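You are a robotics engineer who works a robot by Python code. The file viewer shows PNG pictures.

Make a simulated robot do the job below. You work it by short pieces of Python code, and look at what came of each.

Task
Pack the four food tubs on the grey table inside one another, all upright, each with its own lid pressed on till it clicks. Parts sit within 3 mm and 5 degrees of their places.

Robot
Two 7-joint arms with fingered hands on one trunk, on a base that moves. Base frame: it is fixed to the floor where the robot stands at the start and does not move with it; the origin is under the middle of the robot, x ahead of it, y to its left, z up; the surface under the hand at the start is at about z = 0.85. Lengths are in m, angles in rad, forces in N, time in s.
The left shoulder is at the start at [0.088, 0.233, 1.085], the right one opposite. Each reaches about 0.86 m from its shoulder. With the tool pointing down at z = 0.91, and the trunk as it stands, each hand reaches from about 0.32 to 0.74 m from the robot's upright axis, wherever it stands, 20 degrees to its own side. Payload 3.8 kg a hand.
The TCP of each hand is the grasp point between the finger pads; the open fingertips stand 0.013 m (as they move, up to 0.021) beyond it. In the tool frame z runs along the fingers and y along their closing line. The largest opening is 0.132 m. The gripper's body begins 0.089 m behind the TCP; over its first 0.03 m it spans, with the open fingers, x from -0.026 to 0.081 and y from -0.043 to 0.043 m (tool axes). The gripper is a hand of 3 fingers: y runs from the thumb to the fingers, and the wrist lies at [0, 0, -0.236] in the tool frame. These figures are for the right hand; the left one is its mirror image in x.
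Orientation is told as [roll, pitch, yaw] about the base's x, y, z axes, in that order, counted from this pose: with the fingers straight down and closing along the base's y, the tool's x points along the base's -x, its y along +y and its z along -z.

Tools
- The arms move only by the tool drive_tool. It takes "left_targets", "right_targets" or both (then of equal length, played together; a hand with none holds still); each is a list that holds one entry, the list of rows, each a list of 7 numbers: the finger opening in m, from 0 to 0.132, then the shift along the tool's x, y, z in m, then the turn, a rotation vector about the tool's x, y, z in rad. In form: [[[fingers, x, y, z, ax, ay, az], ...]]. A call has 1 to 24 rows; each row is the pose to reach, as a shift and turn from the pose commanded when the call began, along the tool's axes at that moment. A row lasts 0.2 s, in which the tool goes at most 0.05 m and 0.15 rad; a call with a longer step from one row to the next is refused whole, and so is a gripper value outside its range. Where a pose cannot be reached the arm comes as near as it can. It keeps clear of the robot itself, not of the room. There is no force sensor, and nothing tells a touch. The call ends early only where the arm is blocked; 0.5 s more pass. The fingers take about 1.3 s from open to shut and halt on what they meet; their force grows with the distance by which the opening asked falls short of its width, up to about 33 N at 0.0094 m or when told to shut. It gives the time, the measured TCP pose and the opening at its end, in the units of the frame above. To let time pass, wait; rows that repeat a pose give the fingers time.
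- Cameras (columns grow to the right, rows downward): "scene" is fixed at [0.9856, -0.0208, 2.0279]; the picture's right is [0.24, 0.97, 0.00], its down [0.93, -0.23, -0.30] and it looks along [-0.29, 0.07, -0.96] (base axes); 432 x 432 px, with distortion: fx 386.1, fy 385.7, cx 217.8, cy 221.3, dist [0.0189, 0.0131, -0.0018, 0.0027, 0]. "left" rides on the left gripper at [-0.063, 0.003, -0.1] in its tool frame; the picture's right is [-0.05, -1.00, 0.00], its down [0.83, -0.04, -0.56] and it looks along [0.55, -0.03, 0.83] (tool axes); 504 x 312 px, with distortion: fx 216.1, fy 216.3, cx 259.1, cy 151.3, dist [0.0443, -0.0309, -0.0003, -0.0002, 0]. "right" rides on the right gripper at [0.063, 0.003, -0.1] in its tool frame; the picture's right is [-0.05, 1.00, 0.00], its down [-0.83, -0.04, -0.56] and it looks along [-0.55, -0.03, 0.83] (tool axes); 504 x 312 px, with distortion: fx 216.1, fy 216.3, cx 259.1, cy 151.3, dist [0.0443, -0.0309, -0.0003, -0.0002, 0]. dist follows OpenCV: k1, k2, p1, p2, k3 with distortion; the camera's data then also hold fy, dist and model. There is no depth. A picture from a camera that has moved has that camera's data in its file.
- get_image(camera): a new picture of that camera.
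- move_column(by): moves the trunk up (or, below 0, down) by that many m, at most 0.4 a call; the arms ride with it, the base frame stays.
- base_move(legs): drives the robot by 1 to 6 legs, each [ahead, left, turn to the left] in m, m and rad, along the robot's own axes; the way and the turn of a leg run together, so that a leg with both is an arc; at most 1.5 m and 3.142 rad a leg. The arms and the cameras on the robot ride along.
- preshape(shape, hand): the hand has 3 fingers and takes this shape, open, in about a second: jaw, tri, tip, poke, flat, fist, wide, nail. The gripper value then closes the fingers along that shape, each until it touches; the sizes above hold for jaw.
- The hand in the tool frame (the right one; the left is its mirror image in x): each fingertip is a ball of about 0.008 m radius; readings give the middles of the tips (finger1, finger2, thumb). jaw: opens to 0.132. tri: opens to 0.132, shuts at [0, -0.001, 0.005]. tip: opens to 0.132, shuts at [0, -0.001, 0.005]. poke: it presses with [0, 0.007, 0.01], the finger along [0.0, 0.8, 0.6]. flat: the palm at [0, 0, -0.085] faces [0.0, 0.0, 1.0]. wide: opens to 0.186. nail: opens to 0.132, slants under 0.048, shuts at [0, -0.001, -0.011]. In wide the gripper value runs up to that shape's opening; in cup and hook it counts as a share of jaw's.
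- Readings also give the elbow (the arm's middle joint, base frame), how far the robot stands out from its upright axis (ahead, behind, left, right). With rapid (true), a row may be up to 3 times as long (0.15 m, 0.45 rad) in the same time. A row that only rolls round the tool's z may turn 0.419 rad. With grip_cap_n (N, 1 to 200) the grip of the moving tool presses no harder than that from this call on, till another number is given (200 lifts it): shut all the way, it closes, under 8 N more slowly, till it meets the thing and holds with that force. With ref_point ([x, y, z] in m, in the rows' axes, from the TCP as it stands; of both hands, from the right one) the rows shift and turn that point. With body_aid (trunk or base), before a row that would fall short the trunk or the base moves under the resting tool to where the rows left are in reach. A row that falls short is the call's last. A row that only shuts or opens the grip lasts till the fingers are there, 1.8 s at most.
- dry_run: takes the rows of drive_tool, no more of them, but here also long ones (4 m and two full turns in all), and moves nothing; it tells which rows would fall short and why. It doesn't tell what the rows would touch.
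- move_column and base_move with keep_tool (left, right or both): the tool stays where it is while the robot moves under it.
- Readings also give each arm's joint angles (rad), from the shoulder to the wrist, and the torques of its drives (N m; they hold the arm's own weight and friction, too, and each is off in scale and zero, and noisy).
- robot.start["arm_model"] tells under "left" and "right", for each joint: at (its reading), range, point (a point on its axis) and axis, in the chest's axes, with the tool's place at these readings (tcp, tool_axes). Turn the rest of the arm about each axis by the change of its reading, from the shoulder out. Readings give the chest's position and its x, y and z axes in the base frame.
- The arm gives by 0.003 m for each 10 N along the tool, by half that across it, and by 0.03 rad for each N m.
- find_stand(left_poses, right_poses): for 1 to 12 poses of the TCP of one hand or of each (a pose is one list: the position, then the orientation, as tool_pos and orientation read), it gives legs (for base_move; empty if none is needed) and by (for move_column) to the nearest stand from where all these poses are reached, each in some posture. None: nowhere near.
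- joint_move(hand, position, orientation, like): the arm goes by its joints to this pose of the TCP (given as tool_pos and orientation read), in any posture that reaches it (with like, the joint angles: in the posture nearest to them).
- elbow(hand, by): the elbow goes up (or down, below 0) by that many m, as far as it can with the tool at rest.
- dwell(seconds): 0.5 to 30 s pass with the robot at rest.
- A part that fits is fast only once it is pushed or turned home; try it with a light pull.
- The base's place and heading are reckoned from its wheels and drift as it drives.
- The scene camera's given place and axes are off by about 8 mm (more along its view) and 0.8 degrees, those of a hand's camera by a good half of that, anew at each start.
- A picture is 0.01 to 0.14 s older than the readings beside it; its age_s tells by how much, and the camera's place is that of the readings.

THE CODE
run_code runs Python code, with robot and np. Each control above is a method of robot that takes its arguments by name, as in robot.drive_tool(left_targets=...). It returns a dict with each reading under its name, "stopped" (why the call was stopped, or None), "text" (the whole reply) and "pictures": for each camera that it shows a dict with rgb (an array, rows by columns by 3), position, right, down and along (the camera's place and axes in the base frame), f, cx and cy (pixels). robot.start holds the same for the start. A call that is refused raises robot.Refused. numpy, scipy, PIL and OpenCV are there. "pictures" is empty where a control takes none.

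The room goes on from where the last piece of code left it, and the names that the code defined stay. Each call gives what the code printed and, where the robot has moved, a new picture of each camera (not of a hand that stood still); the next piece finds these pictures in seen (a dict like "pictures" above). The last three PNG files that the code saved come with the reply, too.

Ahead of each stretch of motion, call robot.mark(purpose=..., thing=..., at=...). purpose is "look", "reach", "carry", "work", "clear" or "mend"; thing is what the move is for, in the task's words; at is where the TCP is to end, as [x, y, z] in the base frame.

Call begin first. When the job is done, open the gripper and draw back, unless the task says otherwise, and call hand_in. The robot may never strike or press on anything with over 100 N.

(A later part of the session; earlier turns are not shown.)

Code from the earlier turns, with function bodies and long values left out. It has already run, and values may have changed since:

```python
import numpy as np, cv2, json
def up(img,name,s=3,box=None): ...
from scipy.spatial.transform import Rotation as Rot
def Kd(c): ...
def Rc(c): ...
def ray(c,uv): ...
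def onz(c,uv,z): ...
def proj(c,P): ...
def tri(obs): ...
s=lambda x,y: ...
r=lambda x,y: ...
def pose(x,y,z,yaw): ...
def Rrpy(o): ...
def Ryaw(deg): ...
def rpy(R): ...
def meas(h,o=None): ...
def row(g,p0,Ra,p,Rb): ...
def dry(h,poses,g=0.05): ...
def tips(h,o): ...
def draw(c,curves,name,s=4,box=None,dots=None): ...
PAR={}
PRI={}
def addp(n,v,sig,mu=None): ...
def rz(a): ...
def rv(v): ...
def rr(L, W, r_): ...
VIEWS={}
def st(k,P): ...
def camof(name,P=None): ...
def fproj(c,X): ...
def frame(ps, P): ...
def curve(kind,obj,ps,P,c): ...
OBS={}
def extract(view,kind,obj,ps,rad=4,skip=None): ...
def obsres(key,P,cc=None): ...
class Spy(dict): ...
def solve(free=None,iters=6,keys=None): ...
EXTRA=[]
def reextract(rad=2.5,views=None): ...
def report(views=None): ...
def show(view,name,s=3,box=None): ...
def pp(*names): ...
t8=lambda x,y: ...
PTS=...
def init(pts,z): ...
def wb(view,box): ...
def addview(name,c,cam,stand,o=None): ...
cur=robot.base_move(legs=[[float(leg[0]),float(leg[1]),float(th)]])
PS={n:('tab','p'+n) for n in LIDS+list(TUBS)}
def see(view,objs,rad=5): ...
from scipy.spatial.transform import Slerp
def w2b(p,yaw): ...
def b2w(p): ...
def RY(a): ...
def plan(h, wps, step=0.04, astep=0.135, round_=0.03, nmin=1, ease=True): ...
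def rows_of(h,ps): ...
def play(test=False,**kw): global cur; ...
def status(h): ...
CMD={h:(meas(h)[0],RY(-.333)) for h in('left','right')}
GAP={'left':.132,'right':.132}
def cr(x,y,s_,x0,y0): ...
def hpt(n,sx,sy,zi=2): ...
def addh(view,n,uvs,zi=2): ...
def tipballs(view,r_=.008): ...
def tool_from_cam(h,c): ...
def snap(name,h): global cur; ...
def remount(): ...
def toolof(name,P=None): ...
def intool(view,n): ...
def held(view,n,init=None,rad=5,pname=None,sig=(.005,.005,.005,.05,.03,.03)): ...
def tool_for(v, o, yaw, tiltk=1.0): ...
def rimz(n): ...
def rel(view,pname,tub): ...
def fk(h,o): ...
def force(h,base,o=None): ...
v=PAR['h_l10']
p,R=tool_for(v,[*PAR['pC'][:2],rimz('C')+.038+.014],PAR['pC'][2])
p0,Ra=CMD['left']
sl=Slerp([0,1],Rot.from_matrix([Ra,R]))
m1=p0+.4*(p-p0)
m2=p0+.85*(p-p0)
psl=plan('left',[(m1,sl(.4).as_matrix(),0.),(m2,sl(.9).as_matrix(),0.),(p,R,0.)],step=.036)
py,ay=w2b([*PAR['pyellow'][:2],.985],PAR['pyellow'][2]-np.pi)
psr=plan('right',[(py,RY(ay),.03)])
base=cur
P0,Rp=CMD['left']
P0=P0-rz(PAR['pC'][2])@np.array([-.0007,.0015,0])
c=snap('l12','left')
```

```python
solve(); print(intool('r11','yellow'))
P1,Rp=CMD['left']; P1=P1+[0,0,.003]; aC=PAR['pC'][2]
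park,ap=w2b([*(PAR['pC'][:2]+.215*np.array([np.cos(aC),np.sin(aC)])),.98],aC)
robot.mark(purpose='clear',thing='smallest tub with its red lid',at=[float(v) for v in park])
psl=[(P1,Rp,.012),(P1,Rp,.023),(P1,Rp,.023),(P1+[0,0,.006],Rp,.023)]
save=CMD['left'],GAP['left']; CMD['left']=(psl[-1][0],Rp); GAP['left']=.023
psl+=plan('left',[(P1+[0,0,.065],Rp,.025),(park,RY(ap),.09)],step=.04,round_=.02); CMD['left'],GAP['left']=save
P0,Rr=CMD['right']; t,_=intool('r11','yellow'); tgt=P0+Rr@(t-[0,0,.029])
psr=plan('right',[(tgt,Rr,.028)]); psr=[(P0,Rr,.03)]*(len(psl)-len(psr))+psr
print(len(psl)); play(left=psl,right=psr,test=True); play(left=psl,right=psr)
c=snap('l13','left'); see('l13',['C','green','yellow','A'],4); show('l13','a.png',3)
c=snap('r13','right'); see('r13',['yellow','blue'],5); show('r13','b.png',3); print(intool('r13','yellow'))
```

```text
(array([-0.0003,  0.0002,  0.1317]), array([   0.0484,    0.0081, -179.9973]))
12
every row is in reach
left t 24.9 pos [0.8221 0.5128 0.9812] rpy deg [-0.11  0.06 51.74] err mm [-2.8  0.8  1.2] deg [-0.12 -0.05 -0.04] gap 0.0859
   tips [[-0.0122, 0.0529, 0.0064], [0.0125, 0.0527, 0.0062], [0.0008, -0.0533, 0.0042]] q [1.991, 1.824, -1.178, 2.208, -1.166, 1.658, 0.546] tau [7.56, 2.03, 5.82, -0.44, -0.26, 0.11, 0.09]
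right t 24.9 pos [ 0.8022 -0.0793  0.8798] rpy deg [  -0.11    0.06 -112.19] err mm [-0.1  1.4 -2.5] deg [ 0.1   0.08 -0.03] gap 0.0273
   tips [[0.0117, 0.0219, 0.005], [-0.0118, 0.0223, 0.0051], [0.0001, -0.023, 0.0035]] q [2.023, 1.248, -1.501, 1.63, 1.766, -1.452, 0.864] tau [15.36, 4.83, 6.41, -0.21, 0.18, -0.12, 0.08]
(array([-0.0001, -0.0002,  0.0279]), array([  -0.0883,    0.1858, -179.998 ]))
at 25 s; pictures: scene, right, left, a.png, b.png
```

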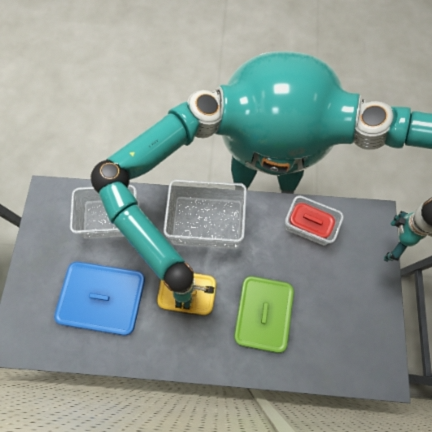

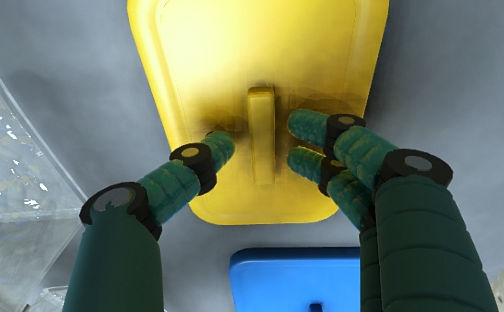

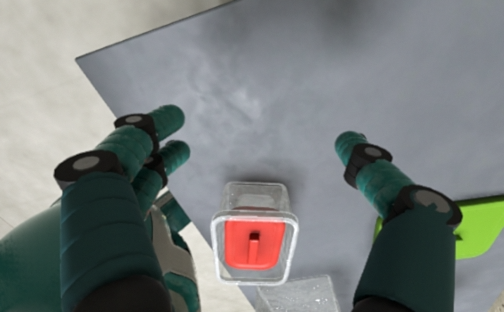

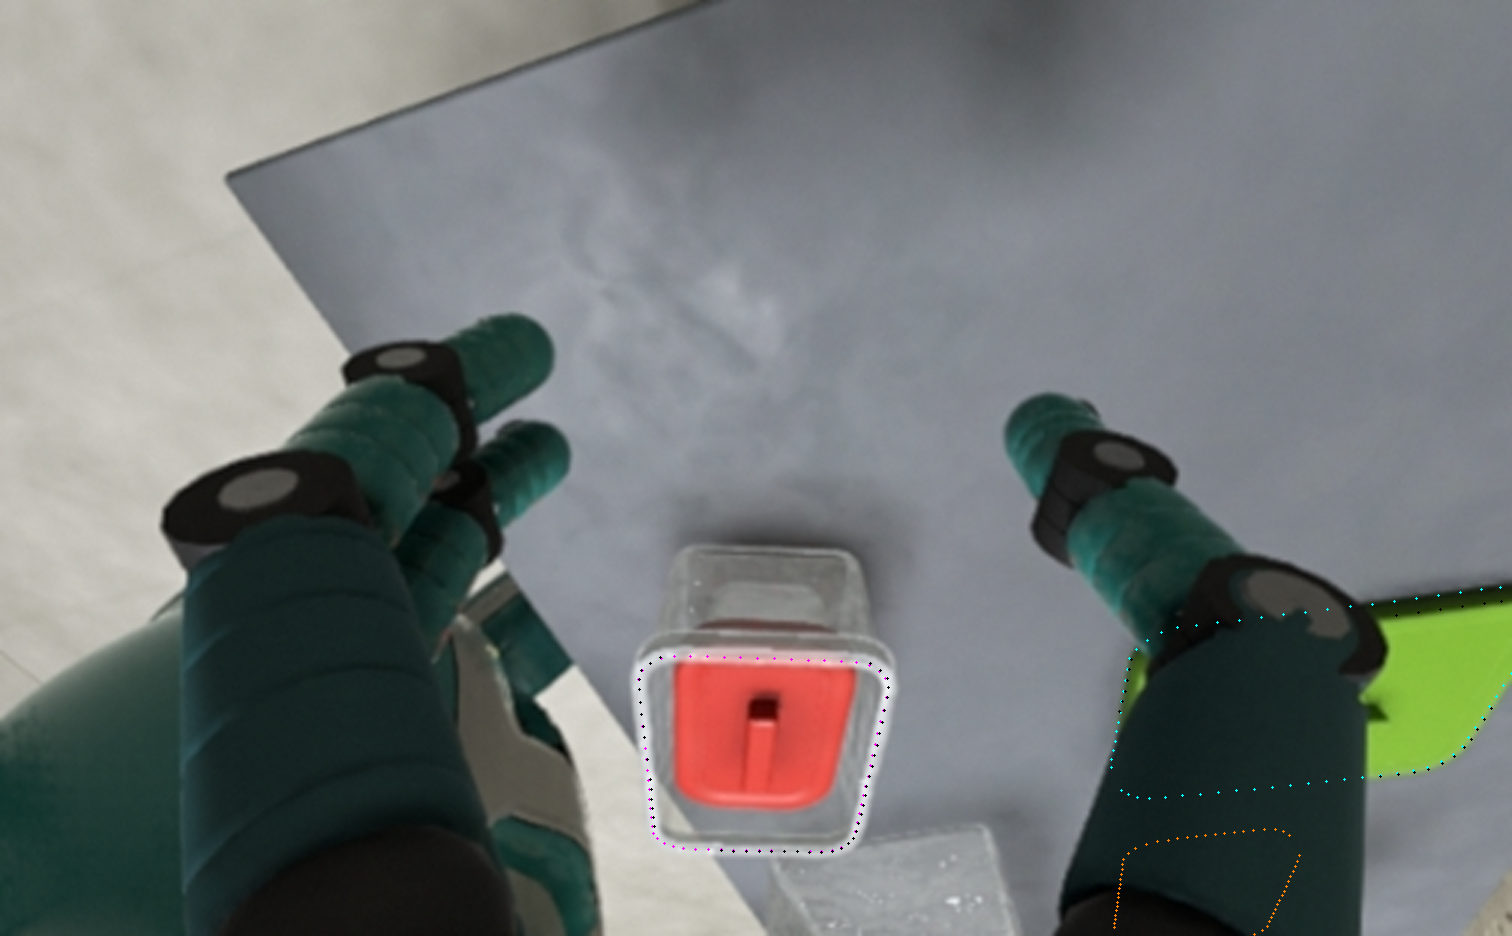

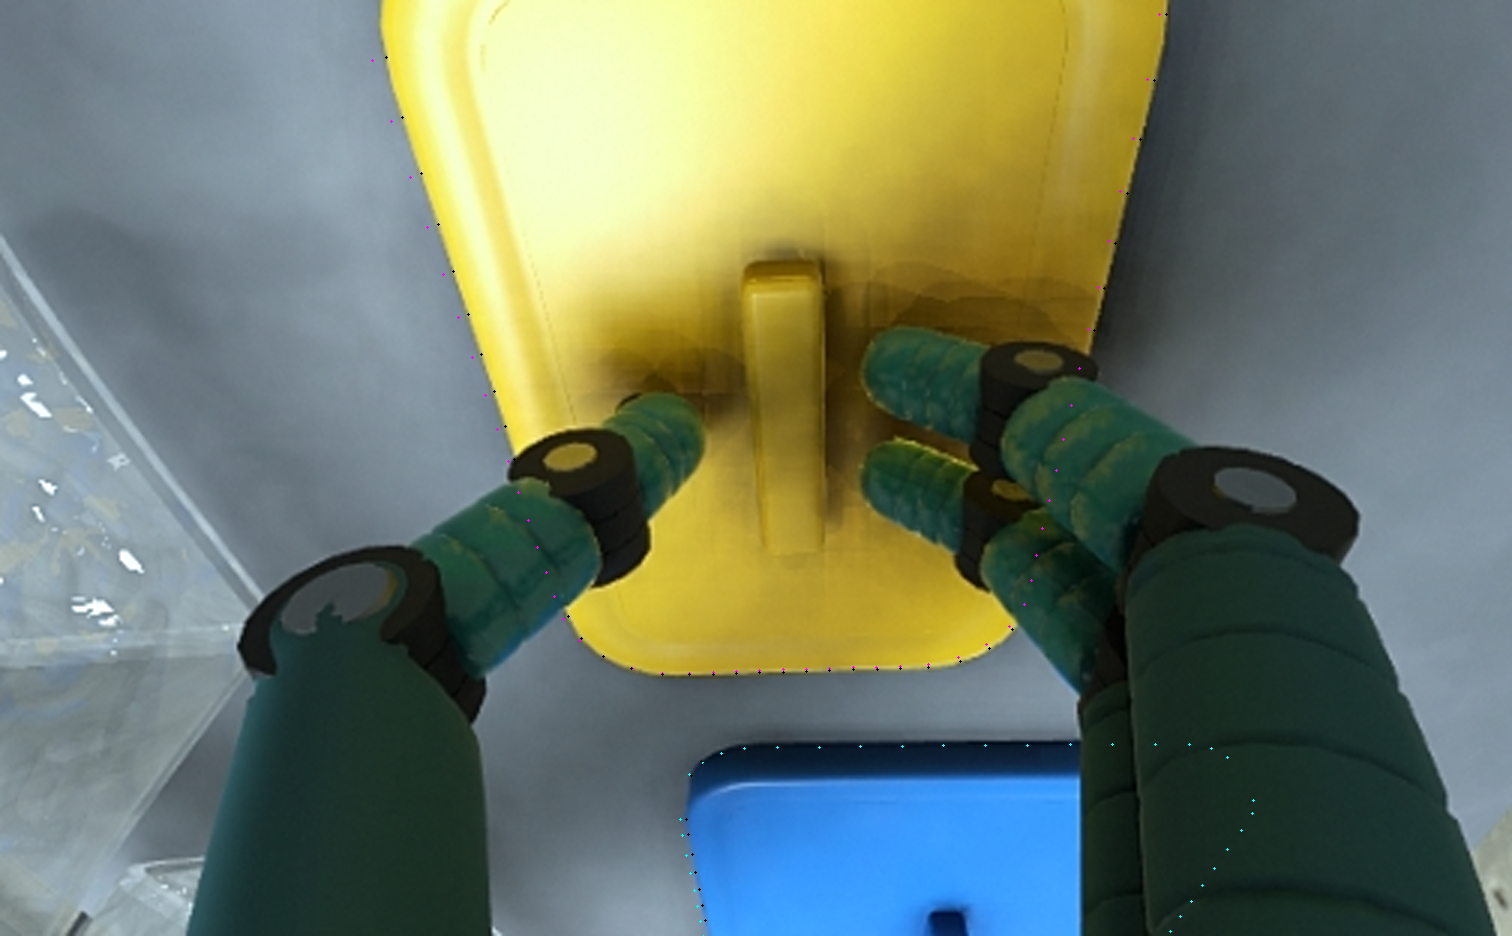

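```python
addp('lidH',[.011,.003],[.002,.002]); addp('bias',[0,0,0],[.3,.3,.3])
_curve=curve
def curve(kind,obj,ps,P,c):
    if kind!='lid': return _curve(kind,obj,ps,P,c)
    o,R=frame(ps,P); L,W,r_,_=P['dim'+obj]; H,rf=P['lidH']; X,N=rr(L,W,r_); cl=R.T@(c['position']-o)
    d_=((cl-X)*N).sum(1); al=np.arctan2(np.maximum(-d_,0),cl[2]-H)
    X=X+N*(rf*(np.cos(al)-1))[:,None]; X[:,2]=np.where(d_>0,0,H-rf+rf*np.sin(al))
    return o+X@R.T,N@R.T
CI={'scene':0,'left':1,'right':2}
def obsres(key,P,cc=None):
    view,kind,obj=key; O=OBS[key]
    if len(O['i'])==0: return np.zeros(0)
    c=cc or camof(view,P); X,_=curve(kind,obj,O['ps'],P,c)
    return ((fproj(c,X[O['i']])-O['uv'])*O['n']).sum(1)+(P['bias'][CI[VIEWS[view]['cam']]] if kind=='lid' else 0)
for k in [('l13','lid','green'),('l13','lid','yellow'),('l13','rim','A'),('l11','rim','A'),('l5','rim','C'),('l5','rim','D')]: OBS.pop(k,None)
OBS[('r13','lid','blue')]['skip']=lambda uv,i: uv[1]<262
addview('s13',seen['scene'],'scene',1); see('s13',['C'],2.5)
addp('red_in',[*PAR['pC'][:2],rimz('C')-.028,PAR['pC'][2],0,0],[.005,.005,.005,.05,.01,.01])
extract('s13','lid','red',('free','red_in'),3); extract('l13','lid','red',('free','red_in'),3,lambda uv,i:uv[1]<224)
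reextract(3,['l13','r13']); solve(); reextract(); solve(); report(['l13','r13','s13','r11','l3']); pp('lidH','bias','cam_left','cam_right','tz','pC','dimC','red_in','dimyellow','dimred','n_r13','handle')
print(intool('r13','yellow'))
draw(camof('r13'),tipballs('r13'),'a.png',8,(190,50,340,200)); show('l13','b.png',10,(200,170,310,295));
```

```text
('l3', 'lid', 'red') 44 mean -0.01 mad 0.09
('l3', 'lid', 'green') 12 mean 0.02 mad 0.24
('r11', 'lid', 'yellow') 39 mean -0.11 mad 0.14
('r11', 'lid', 'blue') 45 mean -0.05 mad 0.07
('r11', 'rim', 'B') 9 mean -0.02 mad 0.03
('r11', 'rim', 'A') 5 mean 0.01 mad 0.01
('l13', 'rim', 'C') 47 mean -0.09 mad 0.19
('r13', 'lid', 'yellow') 35 mean -0.01 mad 0.09
('r13', 'lid', 'blue') 7 mean 0.08 mad 0.08
('s13', 'rim', 'C') 41 mean 0.04 mad 0.06
('s13', 'lid', 'red') 68 mean 0.15 mad 0.15
('l13', 'lid', 'red') 49 mean -0.00 mad 0.06
lidH [0.0116 0.0017] +- [0.0006 0.0009]
bias [-0.092  -0.3558 -0.3307] +- [0.076  0.1273 0.1204]
cam_left [-0.0009  0.     -0.0068 -0.0021  0.0037 -0.002 ] +- [0.0006 0.0008 0.0011 0.0012 0.0015 0.0013]
cam_right [-0.0002 -0.0014  0.0024  0.0032  0.0012 -0.0003] +- [0.0005 0.001  0.0011 0.0015 0.0014 0.0015]
tz [0.852] +- [0.0013]
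pC [0.6967 0.3471 0.8995] +- [0.0014 0.0011 0.0032]
dimC [0.1505 0.1008 0.0182 0.0694] +- [0.0005 0.0003 0.0006 0.0005]
red_in [ 0.6952  0.3462  0.8944  0.8729 -0.0009 -0.0056] +- [0.0014 0.0012 0.0014 0.008  0.0085 0.0085]
dimyellow [0.1674 0.1178 0.0268 0.012 ] +- [0.0007 0.0005 0.0007 0.004 ]
dimred [0.1311 0.0812 0.0262 0.012 ] +- [0.0004 0.0004 0.0002 0.004 ]
n_r13 [-0.0004  0.0007  0.0003  0.0012  0.0003 -0.0006] +- [0.0004 0.0004 0.0004 0.0013 0.0014 0.0012]
handle [0.0578 0.0129 0.022  0.0116] +- [0.0005 0.0004 0.0006 0.0016]
(array([-0.0017,  0.0007,  0.0283]), array([ -0.0015,  -0.247 , 179.9703]))
at 25 s; pictures: a.png, b.png
```

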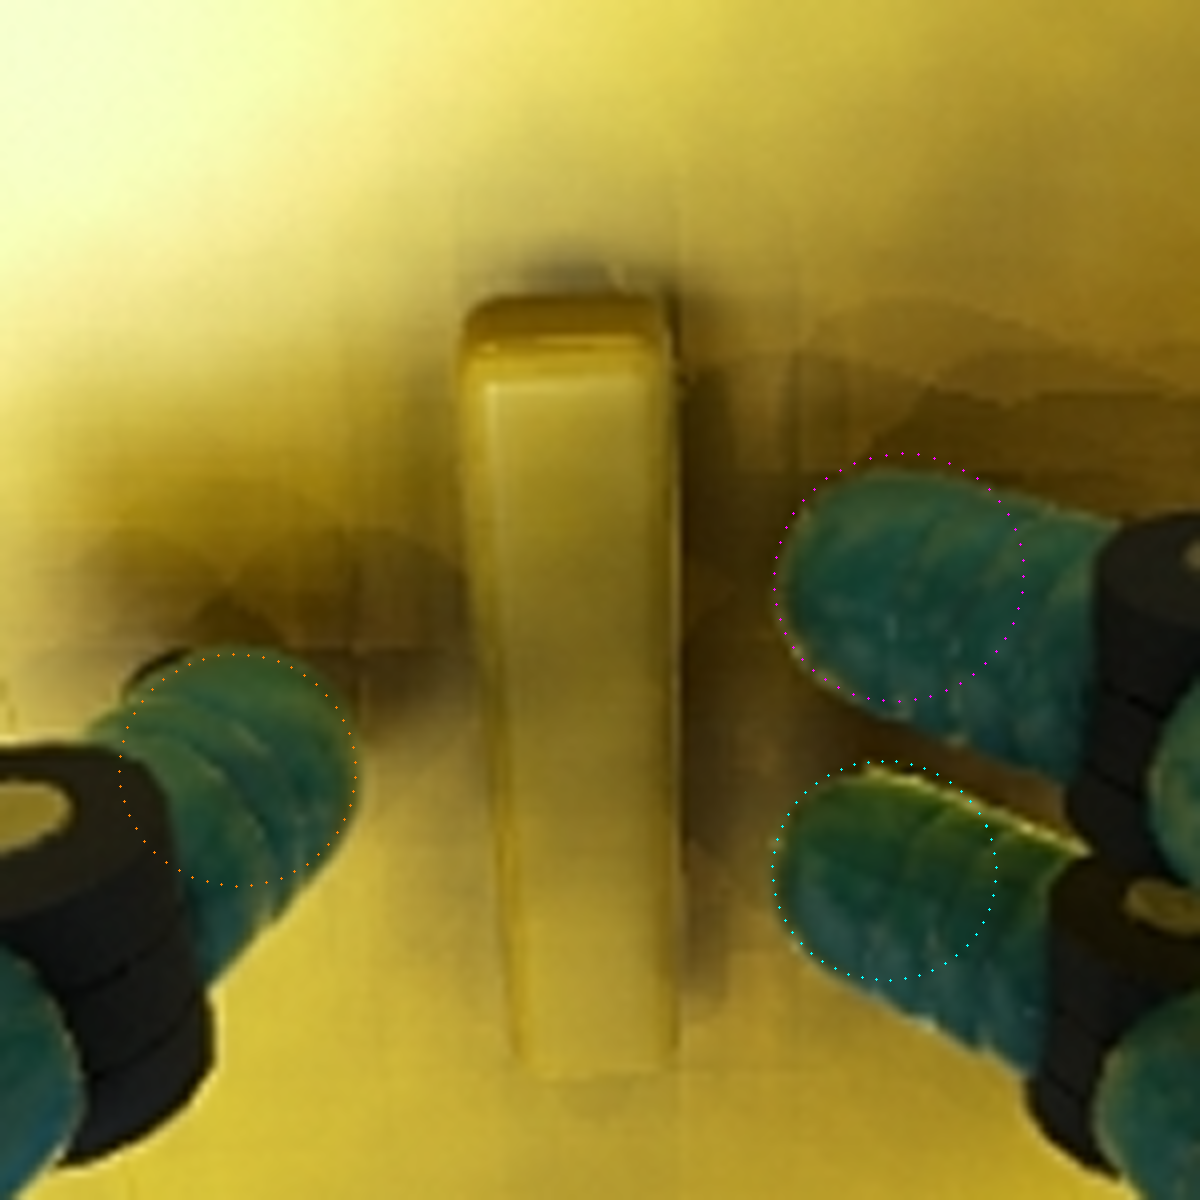

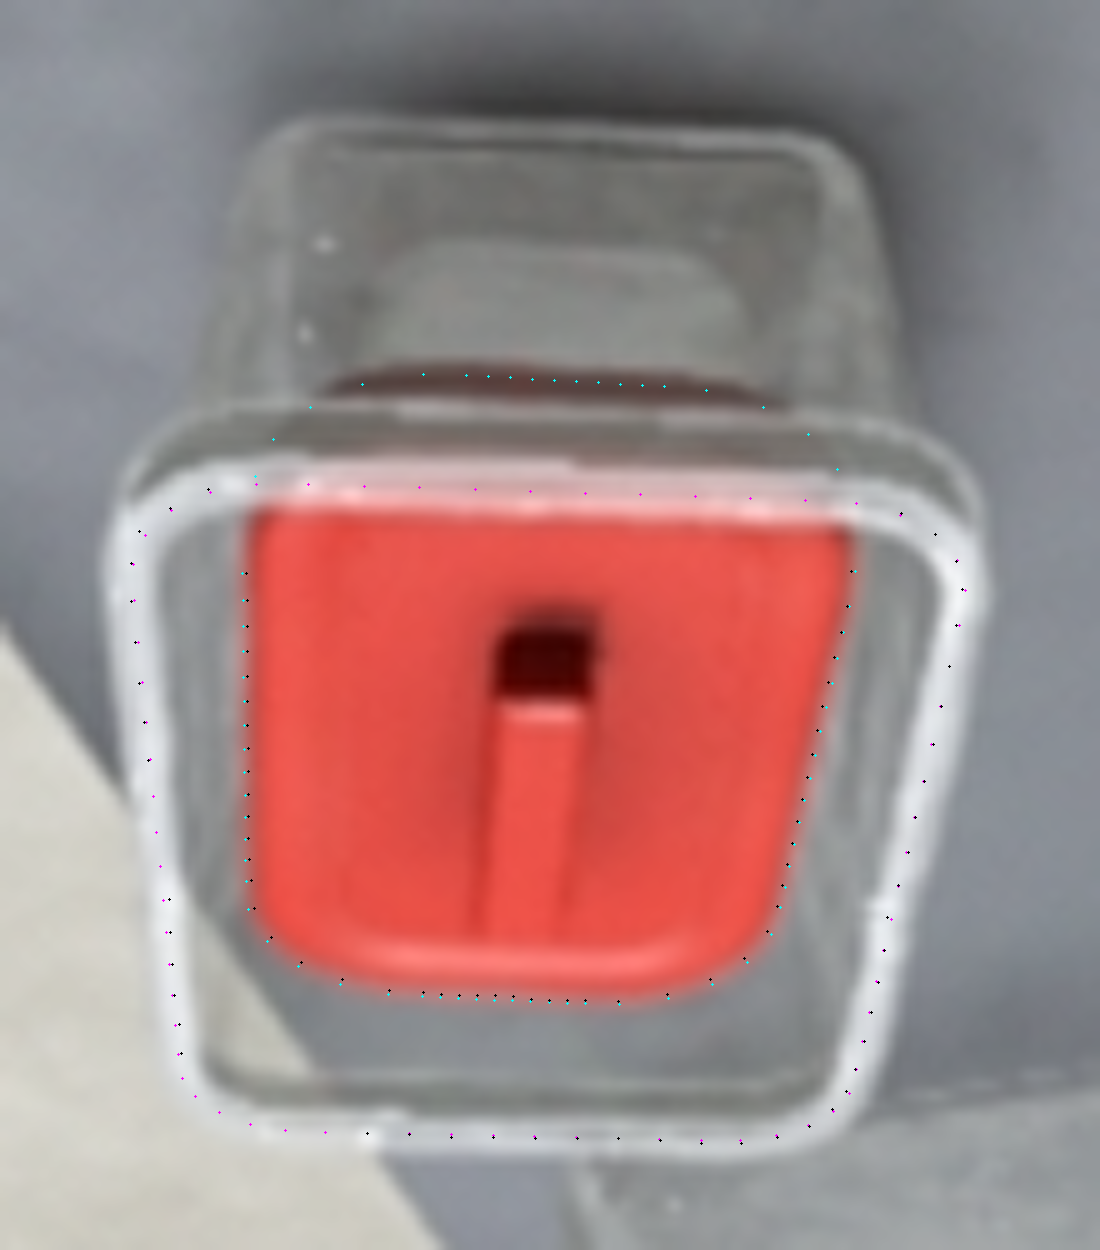

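```python
p0,Ra=CMD['right']; p=p0+Ra@np.array([-.0015,.0007,.0065])
robot.mark(purpose='reach',thing='yellow lid',at=[float(v) for v in p])
play(right=[(p,Ra,.024),(p,Ra,.024),(p,Ra,0.)])
c=snap('r14','right'); t,_=intool('r14','yellow'); print(t); held('r14','yellow',[*t,np.pi,0,0])
pC_,_=w2b([*PAR['pC'][:2],.955],0)
robot.mark(purpose='carry',thing='yellow lid',at=[float(v) for v in pC_])
play(right=[(p+[0,0,dz],Ra,0.) for dz in (.007,.02,.04)])
c=snap('r15','right'); held('r15','yellow',PAR['h_r14']); show('r15','a.png',3);
```

```text
right t 26.3 pos [ 0.8025 -0.0807  0.8782] rpy deg [   0.11    0.17 -112.19] err mm [0.1 1.7 2.4] deg [ 0.12 -0.17 -0.03] gap 0.0087
   tips [[0.0117, 0.0129, 0.006], [-0.0116, 0.0133, 0.0061], [0.0001, -0.0168, 0.0044]] q [2.016, 1.25, -1.497, 1.628, 1.763, -1.445, 0.86] tau [12.64, 3.2, 4.04, -0.37, 0.23, -0.19, 0.01]
[-0.0001 -0.0004  0.0253]
r14 yellow in hand mm [-0.6 -1.2 26. ] yaw,rx,ry deg [179.9   -0.14  -0.17] n 36 mad 0.08 sd [1.1 0.2 0.2] [0.22 0.35 0.45]
right t 27.4 pos [ 0.8018 -0.0814  0.9144] rpy deg [  -0.      0.17 -112.19] err mm [-0.6  1.  -1.4] deg [ 0.16 -0.06 -0.03] gap 0.0087
   tips [[0.012, 0.0112, 0.0051], [-0.0122, 0.0108, 0.0048], [0.0005, -0.0134, 0.0042]] q [2.065, 1.264, -1.463, 1.614, 1.796, -1.525, 0.852] tau [15.38, 4.2, 5.93, -0.44, 0.21, -0.26, 0.06]
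r15 yellow in hand mm [-0.9 -1.7 25.1] yaw,rx,ry deg [179.89  -0.63   0.  ] n 24 mad 0.07 sd [1.1 0.4 0.3] [0.19 1.16 0.41]
at 27 s; pictures: scene, right, a.png
```

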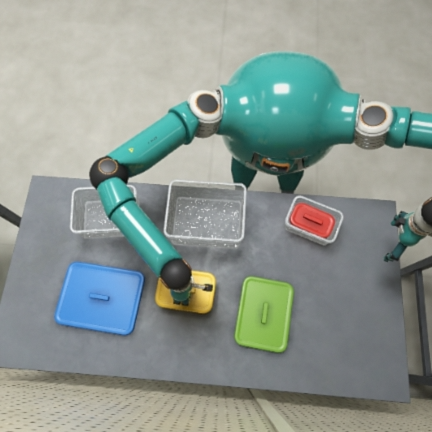

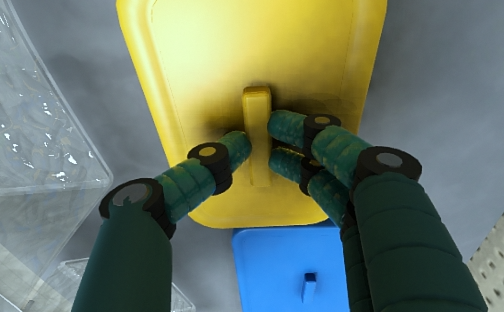

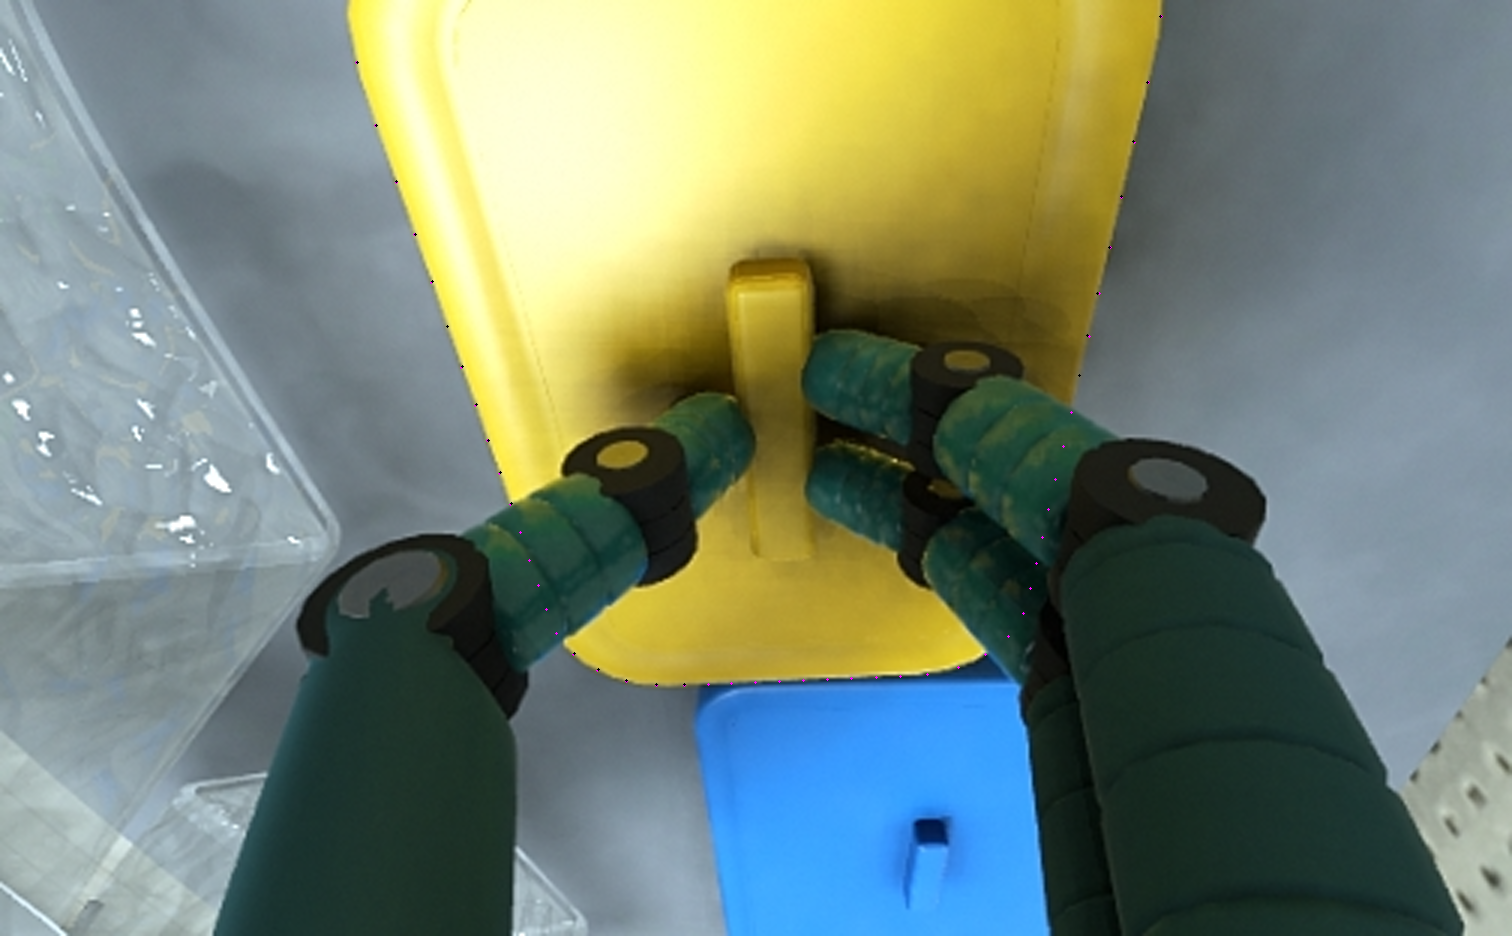

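```python
def rb(x,y,z):
    a=cur['robot x, y, heading']; return np.array([a[0],a[1],0])+rz(a[2])@np.array([x,y,z])
v=PAR['h_r15']; p,R=tool_for(v,[*PAR['pC'][:2],rimz('C')+.013],PAR['pC'][2]); print(p,np.degrees(rpy(R)))
p0,Ra=CMD['right']; sl=Slerp([0,1],Rot.from_matrix([Ra,R]))
ps=plan('right',[(rb(.525,-.12,1.015),sl(.3).as_matrix(),0.),(rb(.37,.08,1.015),sl(.85).as_matrix(),0.),(p+[0,0,.015],R,0.),(p,R,0.)],step=.04,round_=.04); print(len(ps)); play(right=ps,test=True)
play(right=ps)
c=snap('r16','right'); held('r16','yellow',v); rel('r16','h_r16','C')
c=snap('l16','left'); addview('s16',robot.get_image(camera='scene')['pictures']['scene'],'scene',1)
for vw in('l16','s16'): extract(vw,'lid','yellow',('hand','h_r16','r16'),4)
show('l16','a.png',8,(180,170,340,312)); show('s16','b.png',12,(270,175,360,255));
```

```text
[0.6933 0.3428 0.9595] [   0.6324   -0.0011 -128.0936]
14
every row is in reach
right t 30.7 pos [0.6942 0.3435 0.9587] rpy deg [   0.69    0.06 -127.77] err mm [ 0.9  0.7 -0.8] deg [ 0.01 -0.08  0.32] gap 0.0087
   tips [[0.012, 0.0112, 0.0051], [-0.0122, 0.0108, 0.0048], [0.0005, -0.0134, 0.0042]] q [2.522, 0.447, -1.436, 1.805, 2.019, -1.391, 2.182] tau [13.23, 6.85, 5.49, -1.52, 0.24, -0.1, 0.04]
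r16 yellow in hand mm [-0.6 -1.5 25.1] yaw,rx,ry deg [179.92  -0.86  -0.01] n 25 mad 0.06 sd [1.1 0.2 0.3] [0.23 0.5  0.45]
lid in tub frame mm [ 0.7 -1.8 12.2] deg [0.24 0.03 0.21]
at 31 s; pictures: scene, right, a.png, b.png
```

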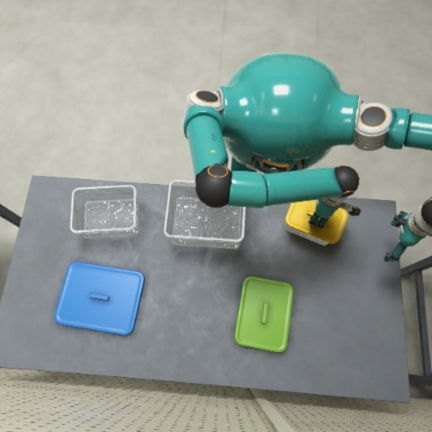

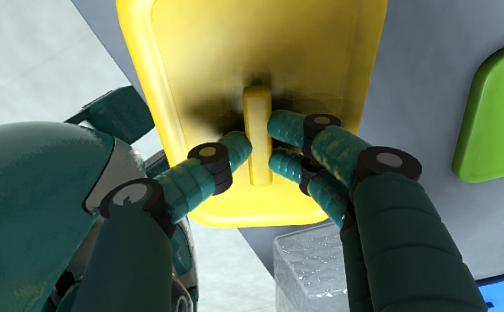

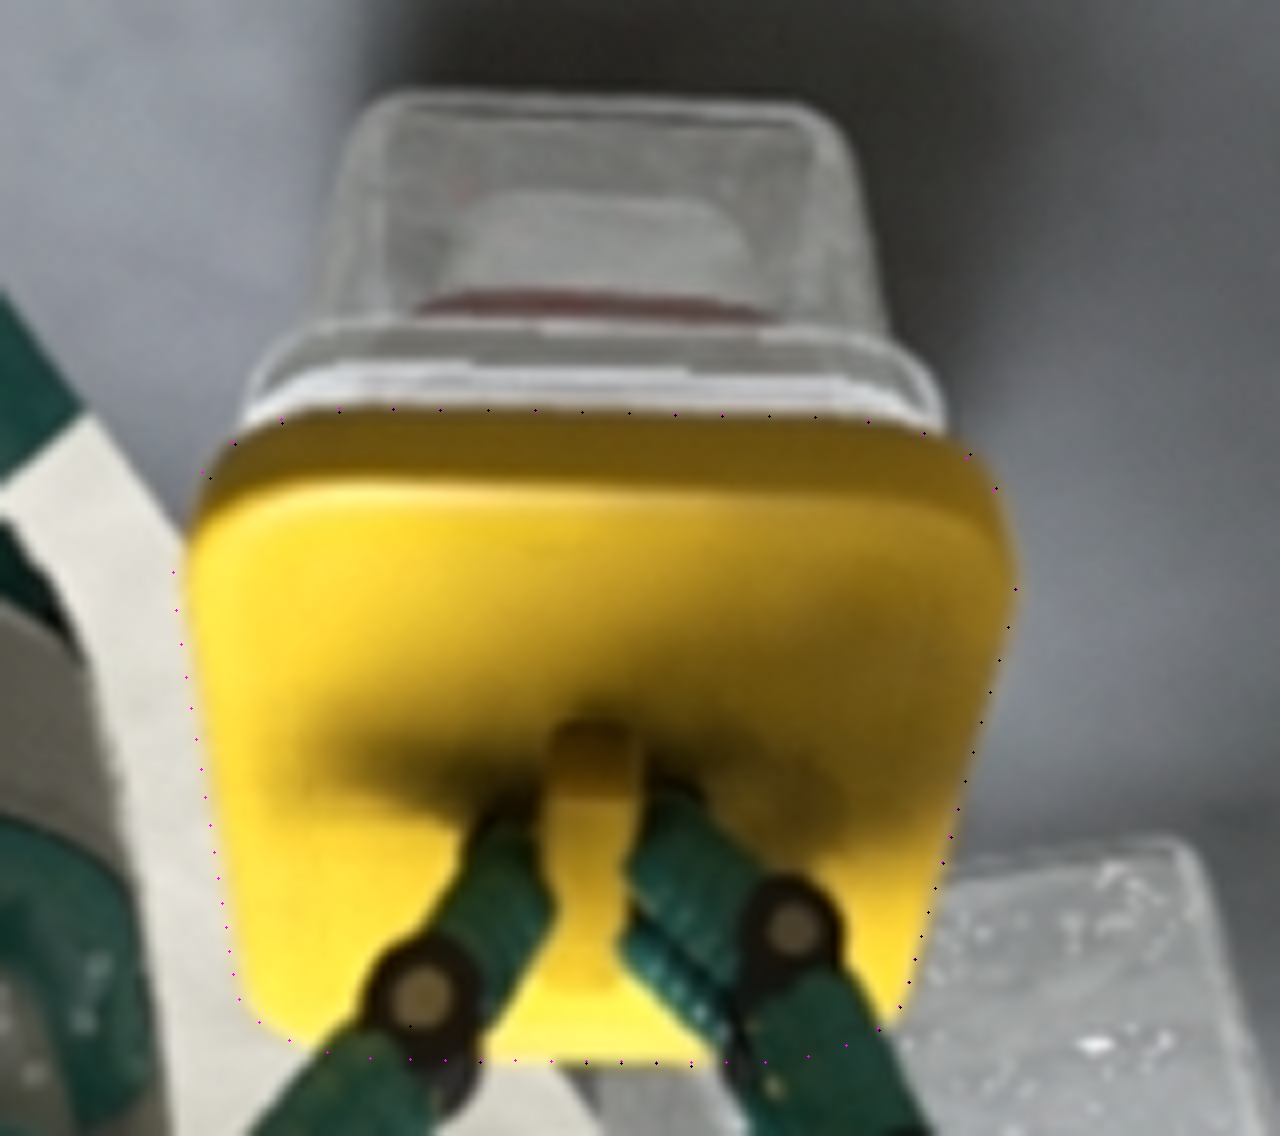

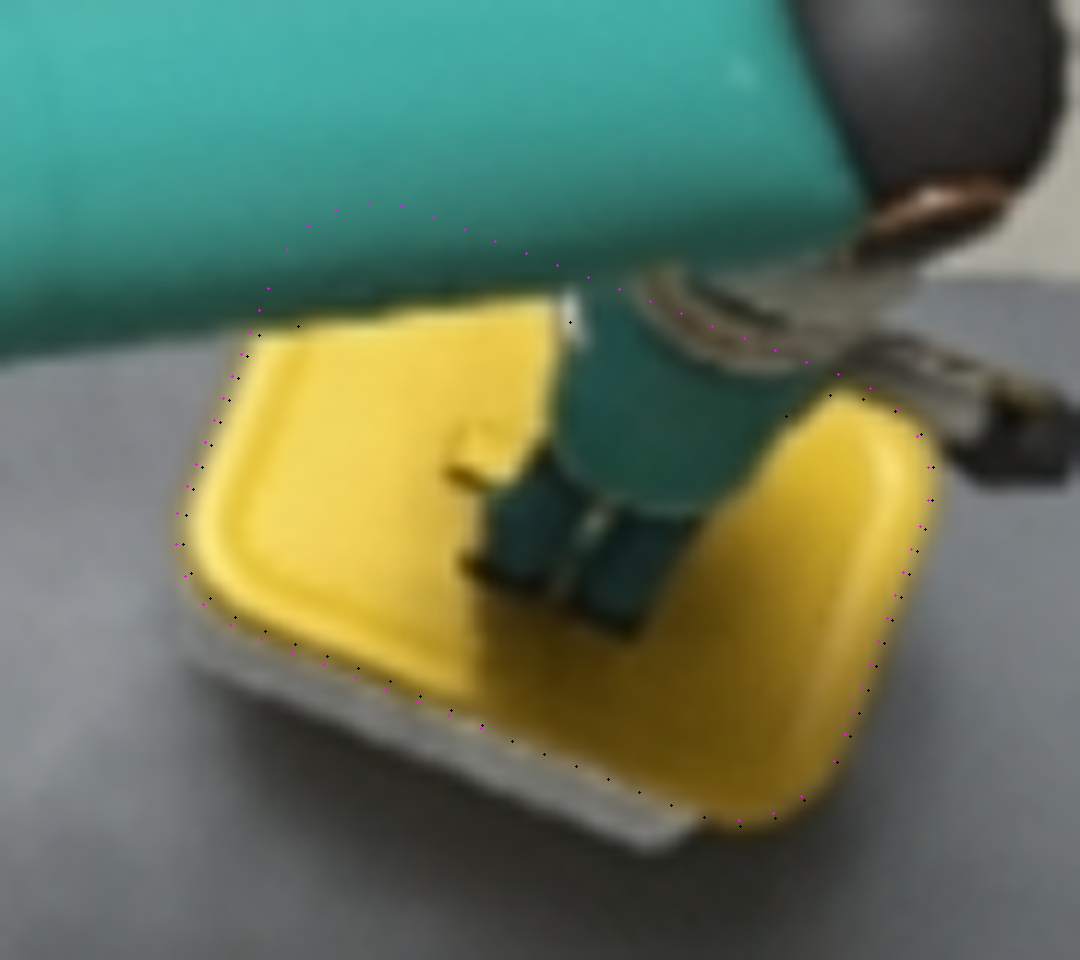

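```python
print(VIEWS['l16']['p']-VIEWS['l13']['p'])
EXTRA.append(lambda P:(P['n_l16']-P['n_l13'])/np.array([.0002]*3+[.0004]*3))
see('r16',['green'],4); OBS[('r16','lid','green')]['skip']=None
solve(); reextract(2.5,['l16','s16','r16']); solve(); report(['l16','s16','r16']); e,a=rel('r16','h_r16','C'); pp('h_r16','n_r16','lidH')
```

```text
[ 0.     -0.0023  0.001 ]
('r16', 'lid', 'yellow') 26 mean 0.00 mad 0.07
('l16', 'lid', 'yellow') 40 mean 0.04 mad 0.10
('s16', 'lid', 'yellow') 49 mean -0.04 mad 0.11
('r16', 'lid', 'green') 19 mean -0.08 mad 0.15
lid in tub frame mm [ 2.  -1.8 12.9] deg [0.39 0.27 0.19]
h_r16 [ 0.0003 -0.0016  0.0248  3.1393 -0.0172 -0.0048] +- [0.0006 0.0004 0.0012 0.0035 0.0058 0.0031]
n_r16 [0.0001 0.0002 0.0002 0.0006 0.     0.0007] +- [0.0004 0.0004 0.0004 0.0012 0.0013 0.0013]
lidH [0.0117 0.0018] +- [0.0005 0.0009]
at 31 s; pictures: none, as the robot has not moved
```

```python
def shift(v1,v2,box):
    g=lambda v:cv2.cvtColor(VIEWS[v]['c']['rgb'],cv2.COLOR_RGB2GRAY).astype(np.float32)
    a=g(v1);b=g(v2); t=a[box[1]:box[3],box[0]:box[2]]; Wm=np.array([[1,0,box[0]],[0,1,box[1]]],np.float32)
    cc,Wm=cv2.findTransformECC(t,b,Wm,cv2.MOTION_TRANSLATION,(3,100,1e-6),None,1); return Wm[:,2]-box[:2],cc
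for box,z in [((220,176,292,203),.86),((65,45,100,75),.852),((305,277,335,305),.86)]:
    uv=np.array([(box[0]+box[2])/2,(box[1]+box[3])/2]); X=onz(camof('l13'),uv,z)
    d_,cc=shift('l13','l16',box); print(d_,cc,'pred',fproj(camof('l16'),X)[0]-uv)
print(cur['chest position'],cur['left_tool_pos'],VIEWS['l13']['o']['left_tool_pos'])
```

```text
[-1.1567 -0.5353] 0.8819280016049675 pred [-1.1352 -0.8758]
[-0.4677  0.2103] 0.9987238584551537 pred [-2.0969 -1.1309]
[-0.514   0.1001] 0.9086055441390696 pred [-0.4184 -0.3732]
[0.3983, 0.3195, 1.0714] [0.8235, 0.5119, 0.9811] [0.8221, 0.5128, 0.9812]
at 31 s; pictures: none, as the robot has not moved
```

```python
EXTRA.clear()
from scipy.ndimage import gaussian_filter
def shift(v1,v2,box):
    def g(v):
        a=np.log(cv2.cvtColor(VIEWS[v]['c']['rgb'],cv2.COLOR_RGB2GRAY).astype(np.float32)+5); return gaussian_filter(a,.7)-gaussian_filter(a,2.5)
    a=g(v1);b=g(v2); t=a[box[1]:box[3],box[0]:box[2]].copy(); Wm=np.array([[1,0,box[0]],[0,1,box[1]]],np.float32)
    cc,Wm=cv2.findTransformECC(t,b,Wm,cv2.MOTION_TRANSLATION,(3,100,1e-6),None,1); return Wm[:,2]-box[:2],cc
def tie(v1,v2,box,z,name):
    uv=np.array([(box[0]+box[2]-1)/2,(box[1]+box[3]-1)/2]); d_,cc=shift(v1,v2,box); print(name,d_,round(cc,3))
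    addp(name,onz(camof(v1),uv,z)[0],[.02,.02,.003])
    PTS.append((v1,lambda P:P[name],uv,.15)); PTS.append((v2,lambda P:P[name],uv+d_,.15))
tie('l13','l16',(219,176,240,200),.86,'t1'); tie('l13','l16',(272,176,294,200),.86,'t2'); tie('l13','l16',(65,45,100,75),.852,'t3'); tie('l13','l16',(315,270,340,290),.855,'t4'); tie('l13','l16',(470,190,503,260),.86,'t5')
for n in PAR:
    if n.startswith('n_'): PRI[n]=(np.zeros(6),np.array([.0007]*3+[.002]*3))
solve(); reextract(2.5,['l16','s16','r16']); solve(); report(['l16','s16','r16']); e,a=rel('r16','h_r16','C'); pp('h_r16','n_r16','n_l16','n_l13')
```

```text
t1 [-0.5721  0.0457] 0.836
t2 [-0.3486 -0.2949] 0.945
t3 [-0.4685  0.1782] 0.997
t4 [-0.4001  0.0617] 0.919
t5 [-1.2375 -0.3463] 0.991
('r16', 'lid', 'yellow') 26 mean -0.04 mad 0.09
('l16', 'lid', 'yellow') 40 mean 0.05 mad 0.11
('s16', 'lid', 'yellow') 49 mean -0.06 mad 0.12
('r16', 'lid', 'green') 19 mean -0.08 mad 0.12
lid in tub frame mm [ 2.1 -1.4 12.2] deg [0.38 0.33 0.16]
h_r16 [ 0.0003 -0.0017  0.025   3.1387 -0.0177 -0.0057] +- [0.0007 0.0005 0.0012 0.0036 0.0059 0.0034]
n_r16 [ 0.0001  0.0004  0.0001  0.0002 -0.0004  0.0007] +- [0.0005 0.0006 0.0005 0.0015 0.0017 0.0016]
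n_l16 [-0.0001  0.001  -0.      0.0011 -0.0001  0.    ] +- [0.0005 0.0005 0.0004 0.0013 0.0014 0.0013]
n_l13 [-0.0002 -0.0006 -0.0002  0.0002  0.0002 -0.0016] +- [0.0004 0.0005 0.0004 0.0013 0.0014 0.0013]
at 31 s; pictures: none, as the robot has not moved
```

```python
base=cur; P0,Rp=CMD['right']; P0=P0-rz(PAR['pC'][2])@np.array([.002,-.0014,0])
robot.mark(purpose='work',thing='yellow lid',at=[float(v) for v in P0-[0,0,.016]])
play(right=[(P0-[0,0,dz],Rp,0.) for dz in (.003,.008,.013,.017)])
def look(i,prev,lid,tub,side=True,box=(180,170,340,312)):
    snap('r%d'%i,'right'); held('r%d'%i,lid,PAR['h_r%d'%prev]); rel('r%d'%i,'h_r%d'%i,tub); print('F',force('right',base))
    if side: c=snap('l%d'%i,'left'); up(c['rgb'],'a.png',8,box)
look(17,16,'yellow','C')
```

```text
right t 31.9 pos [0.6921 0.3429 0.9413] rpy deg [   0.57    0.   -128.34] err mm [ 1.2  0.8 -1.2] deg [ 0.04  0.05 -0.25] gap 0.0089
   tips [[0.012, 0.0112, 0.0051], [-0.0122, 0.0108, 0.0048], [-0.0001, -0.0143, 0.0035]] q [2.501, 0.438, -1.456, 1.831, 1.988, -1.361, 2.211] tau [13.61, 5.94, 5.6, -0.97, 0.09, -0.01, 0.07]
r17 yellow in hand mm [-0.4 -1.7 25.1] yaw,rx,ry deg [179.74  -0.8   -0.25] n 28 mad 0.05 sd [1.1 0.2 0.3] [0.23 0.46 0.46]
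lid in tub frame mm [-0.8  0.1 -4.9] deg [ 0.21  0.2  -0.28]
F [-0.0192 -0.6914  0.708 ]
at 32 s; pictures: scene, right, a.png
```

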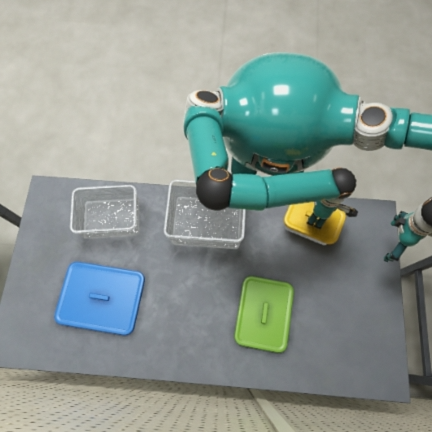

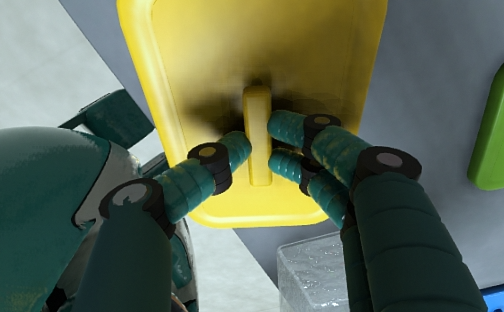

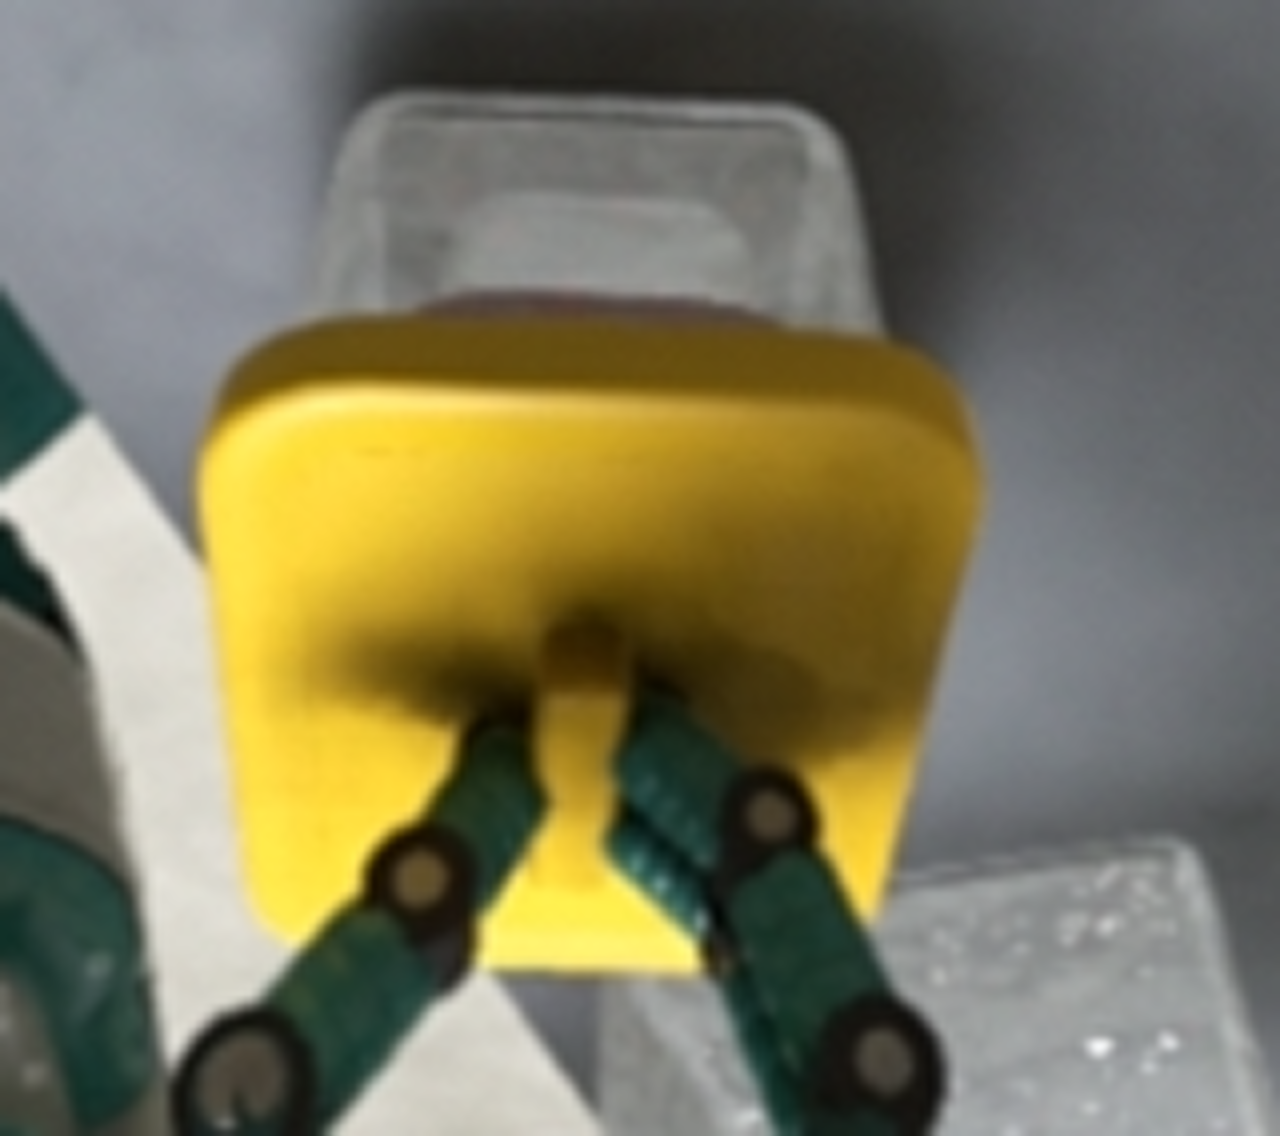

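```python
P1,Rp=CMD['right']
play(right=[(P1-[0,0,dz],Rp,0.) for dz in (.004,.008,.012)])
look(18,17,'yellow','C')
```

```text
right t 32.8 pos [0.691  0.3433 0.9398] rpy deg [   0.69    0.4  -128.29] err mm [0.1 1.2 9.3] deg [ 0.28 -0.29 -0.19] gap 0.0096
   tips [[0.012, 0.0112, 0.0051], [-0.0122, 0.0108, 0.0048], [-0.0002, -0.0128, 0.0034]] q [2.496, 0.438, -1.457, 1.838, 1.977, -1.354, 2.217] tau [6.32, 1.1, -0.48, 0.54, -0.34, 0.71, 0.03]
r18 yellow in hand mm [-0.5 -1.5 24.7] yaw,rx,ry deg [179.76  -0.67  -0.44] n 28 mad 0.07 sd [1.1 0.2 0.2] [0.23 0.46 0.46]
lid in tub frame mm [-0.5  0.6 -6.8] deg [-0.05  0.02 -0.46]
F [-2.5281 -3.8273 25.3871]
at 33 s; pictures: scene, a.png
```

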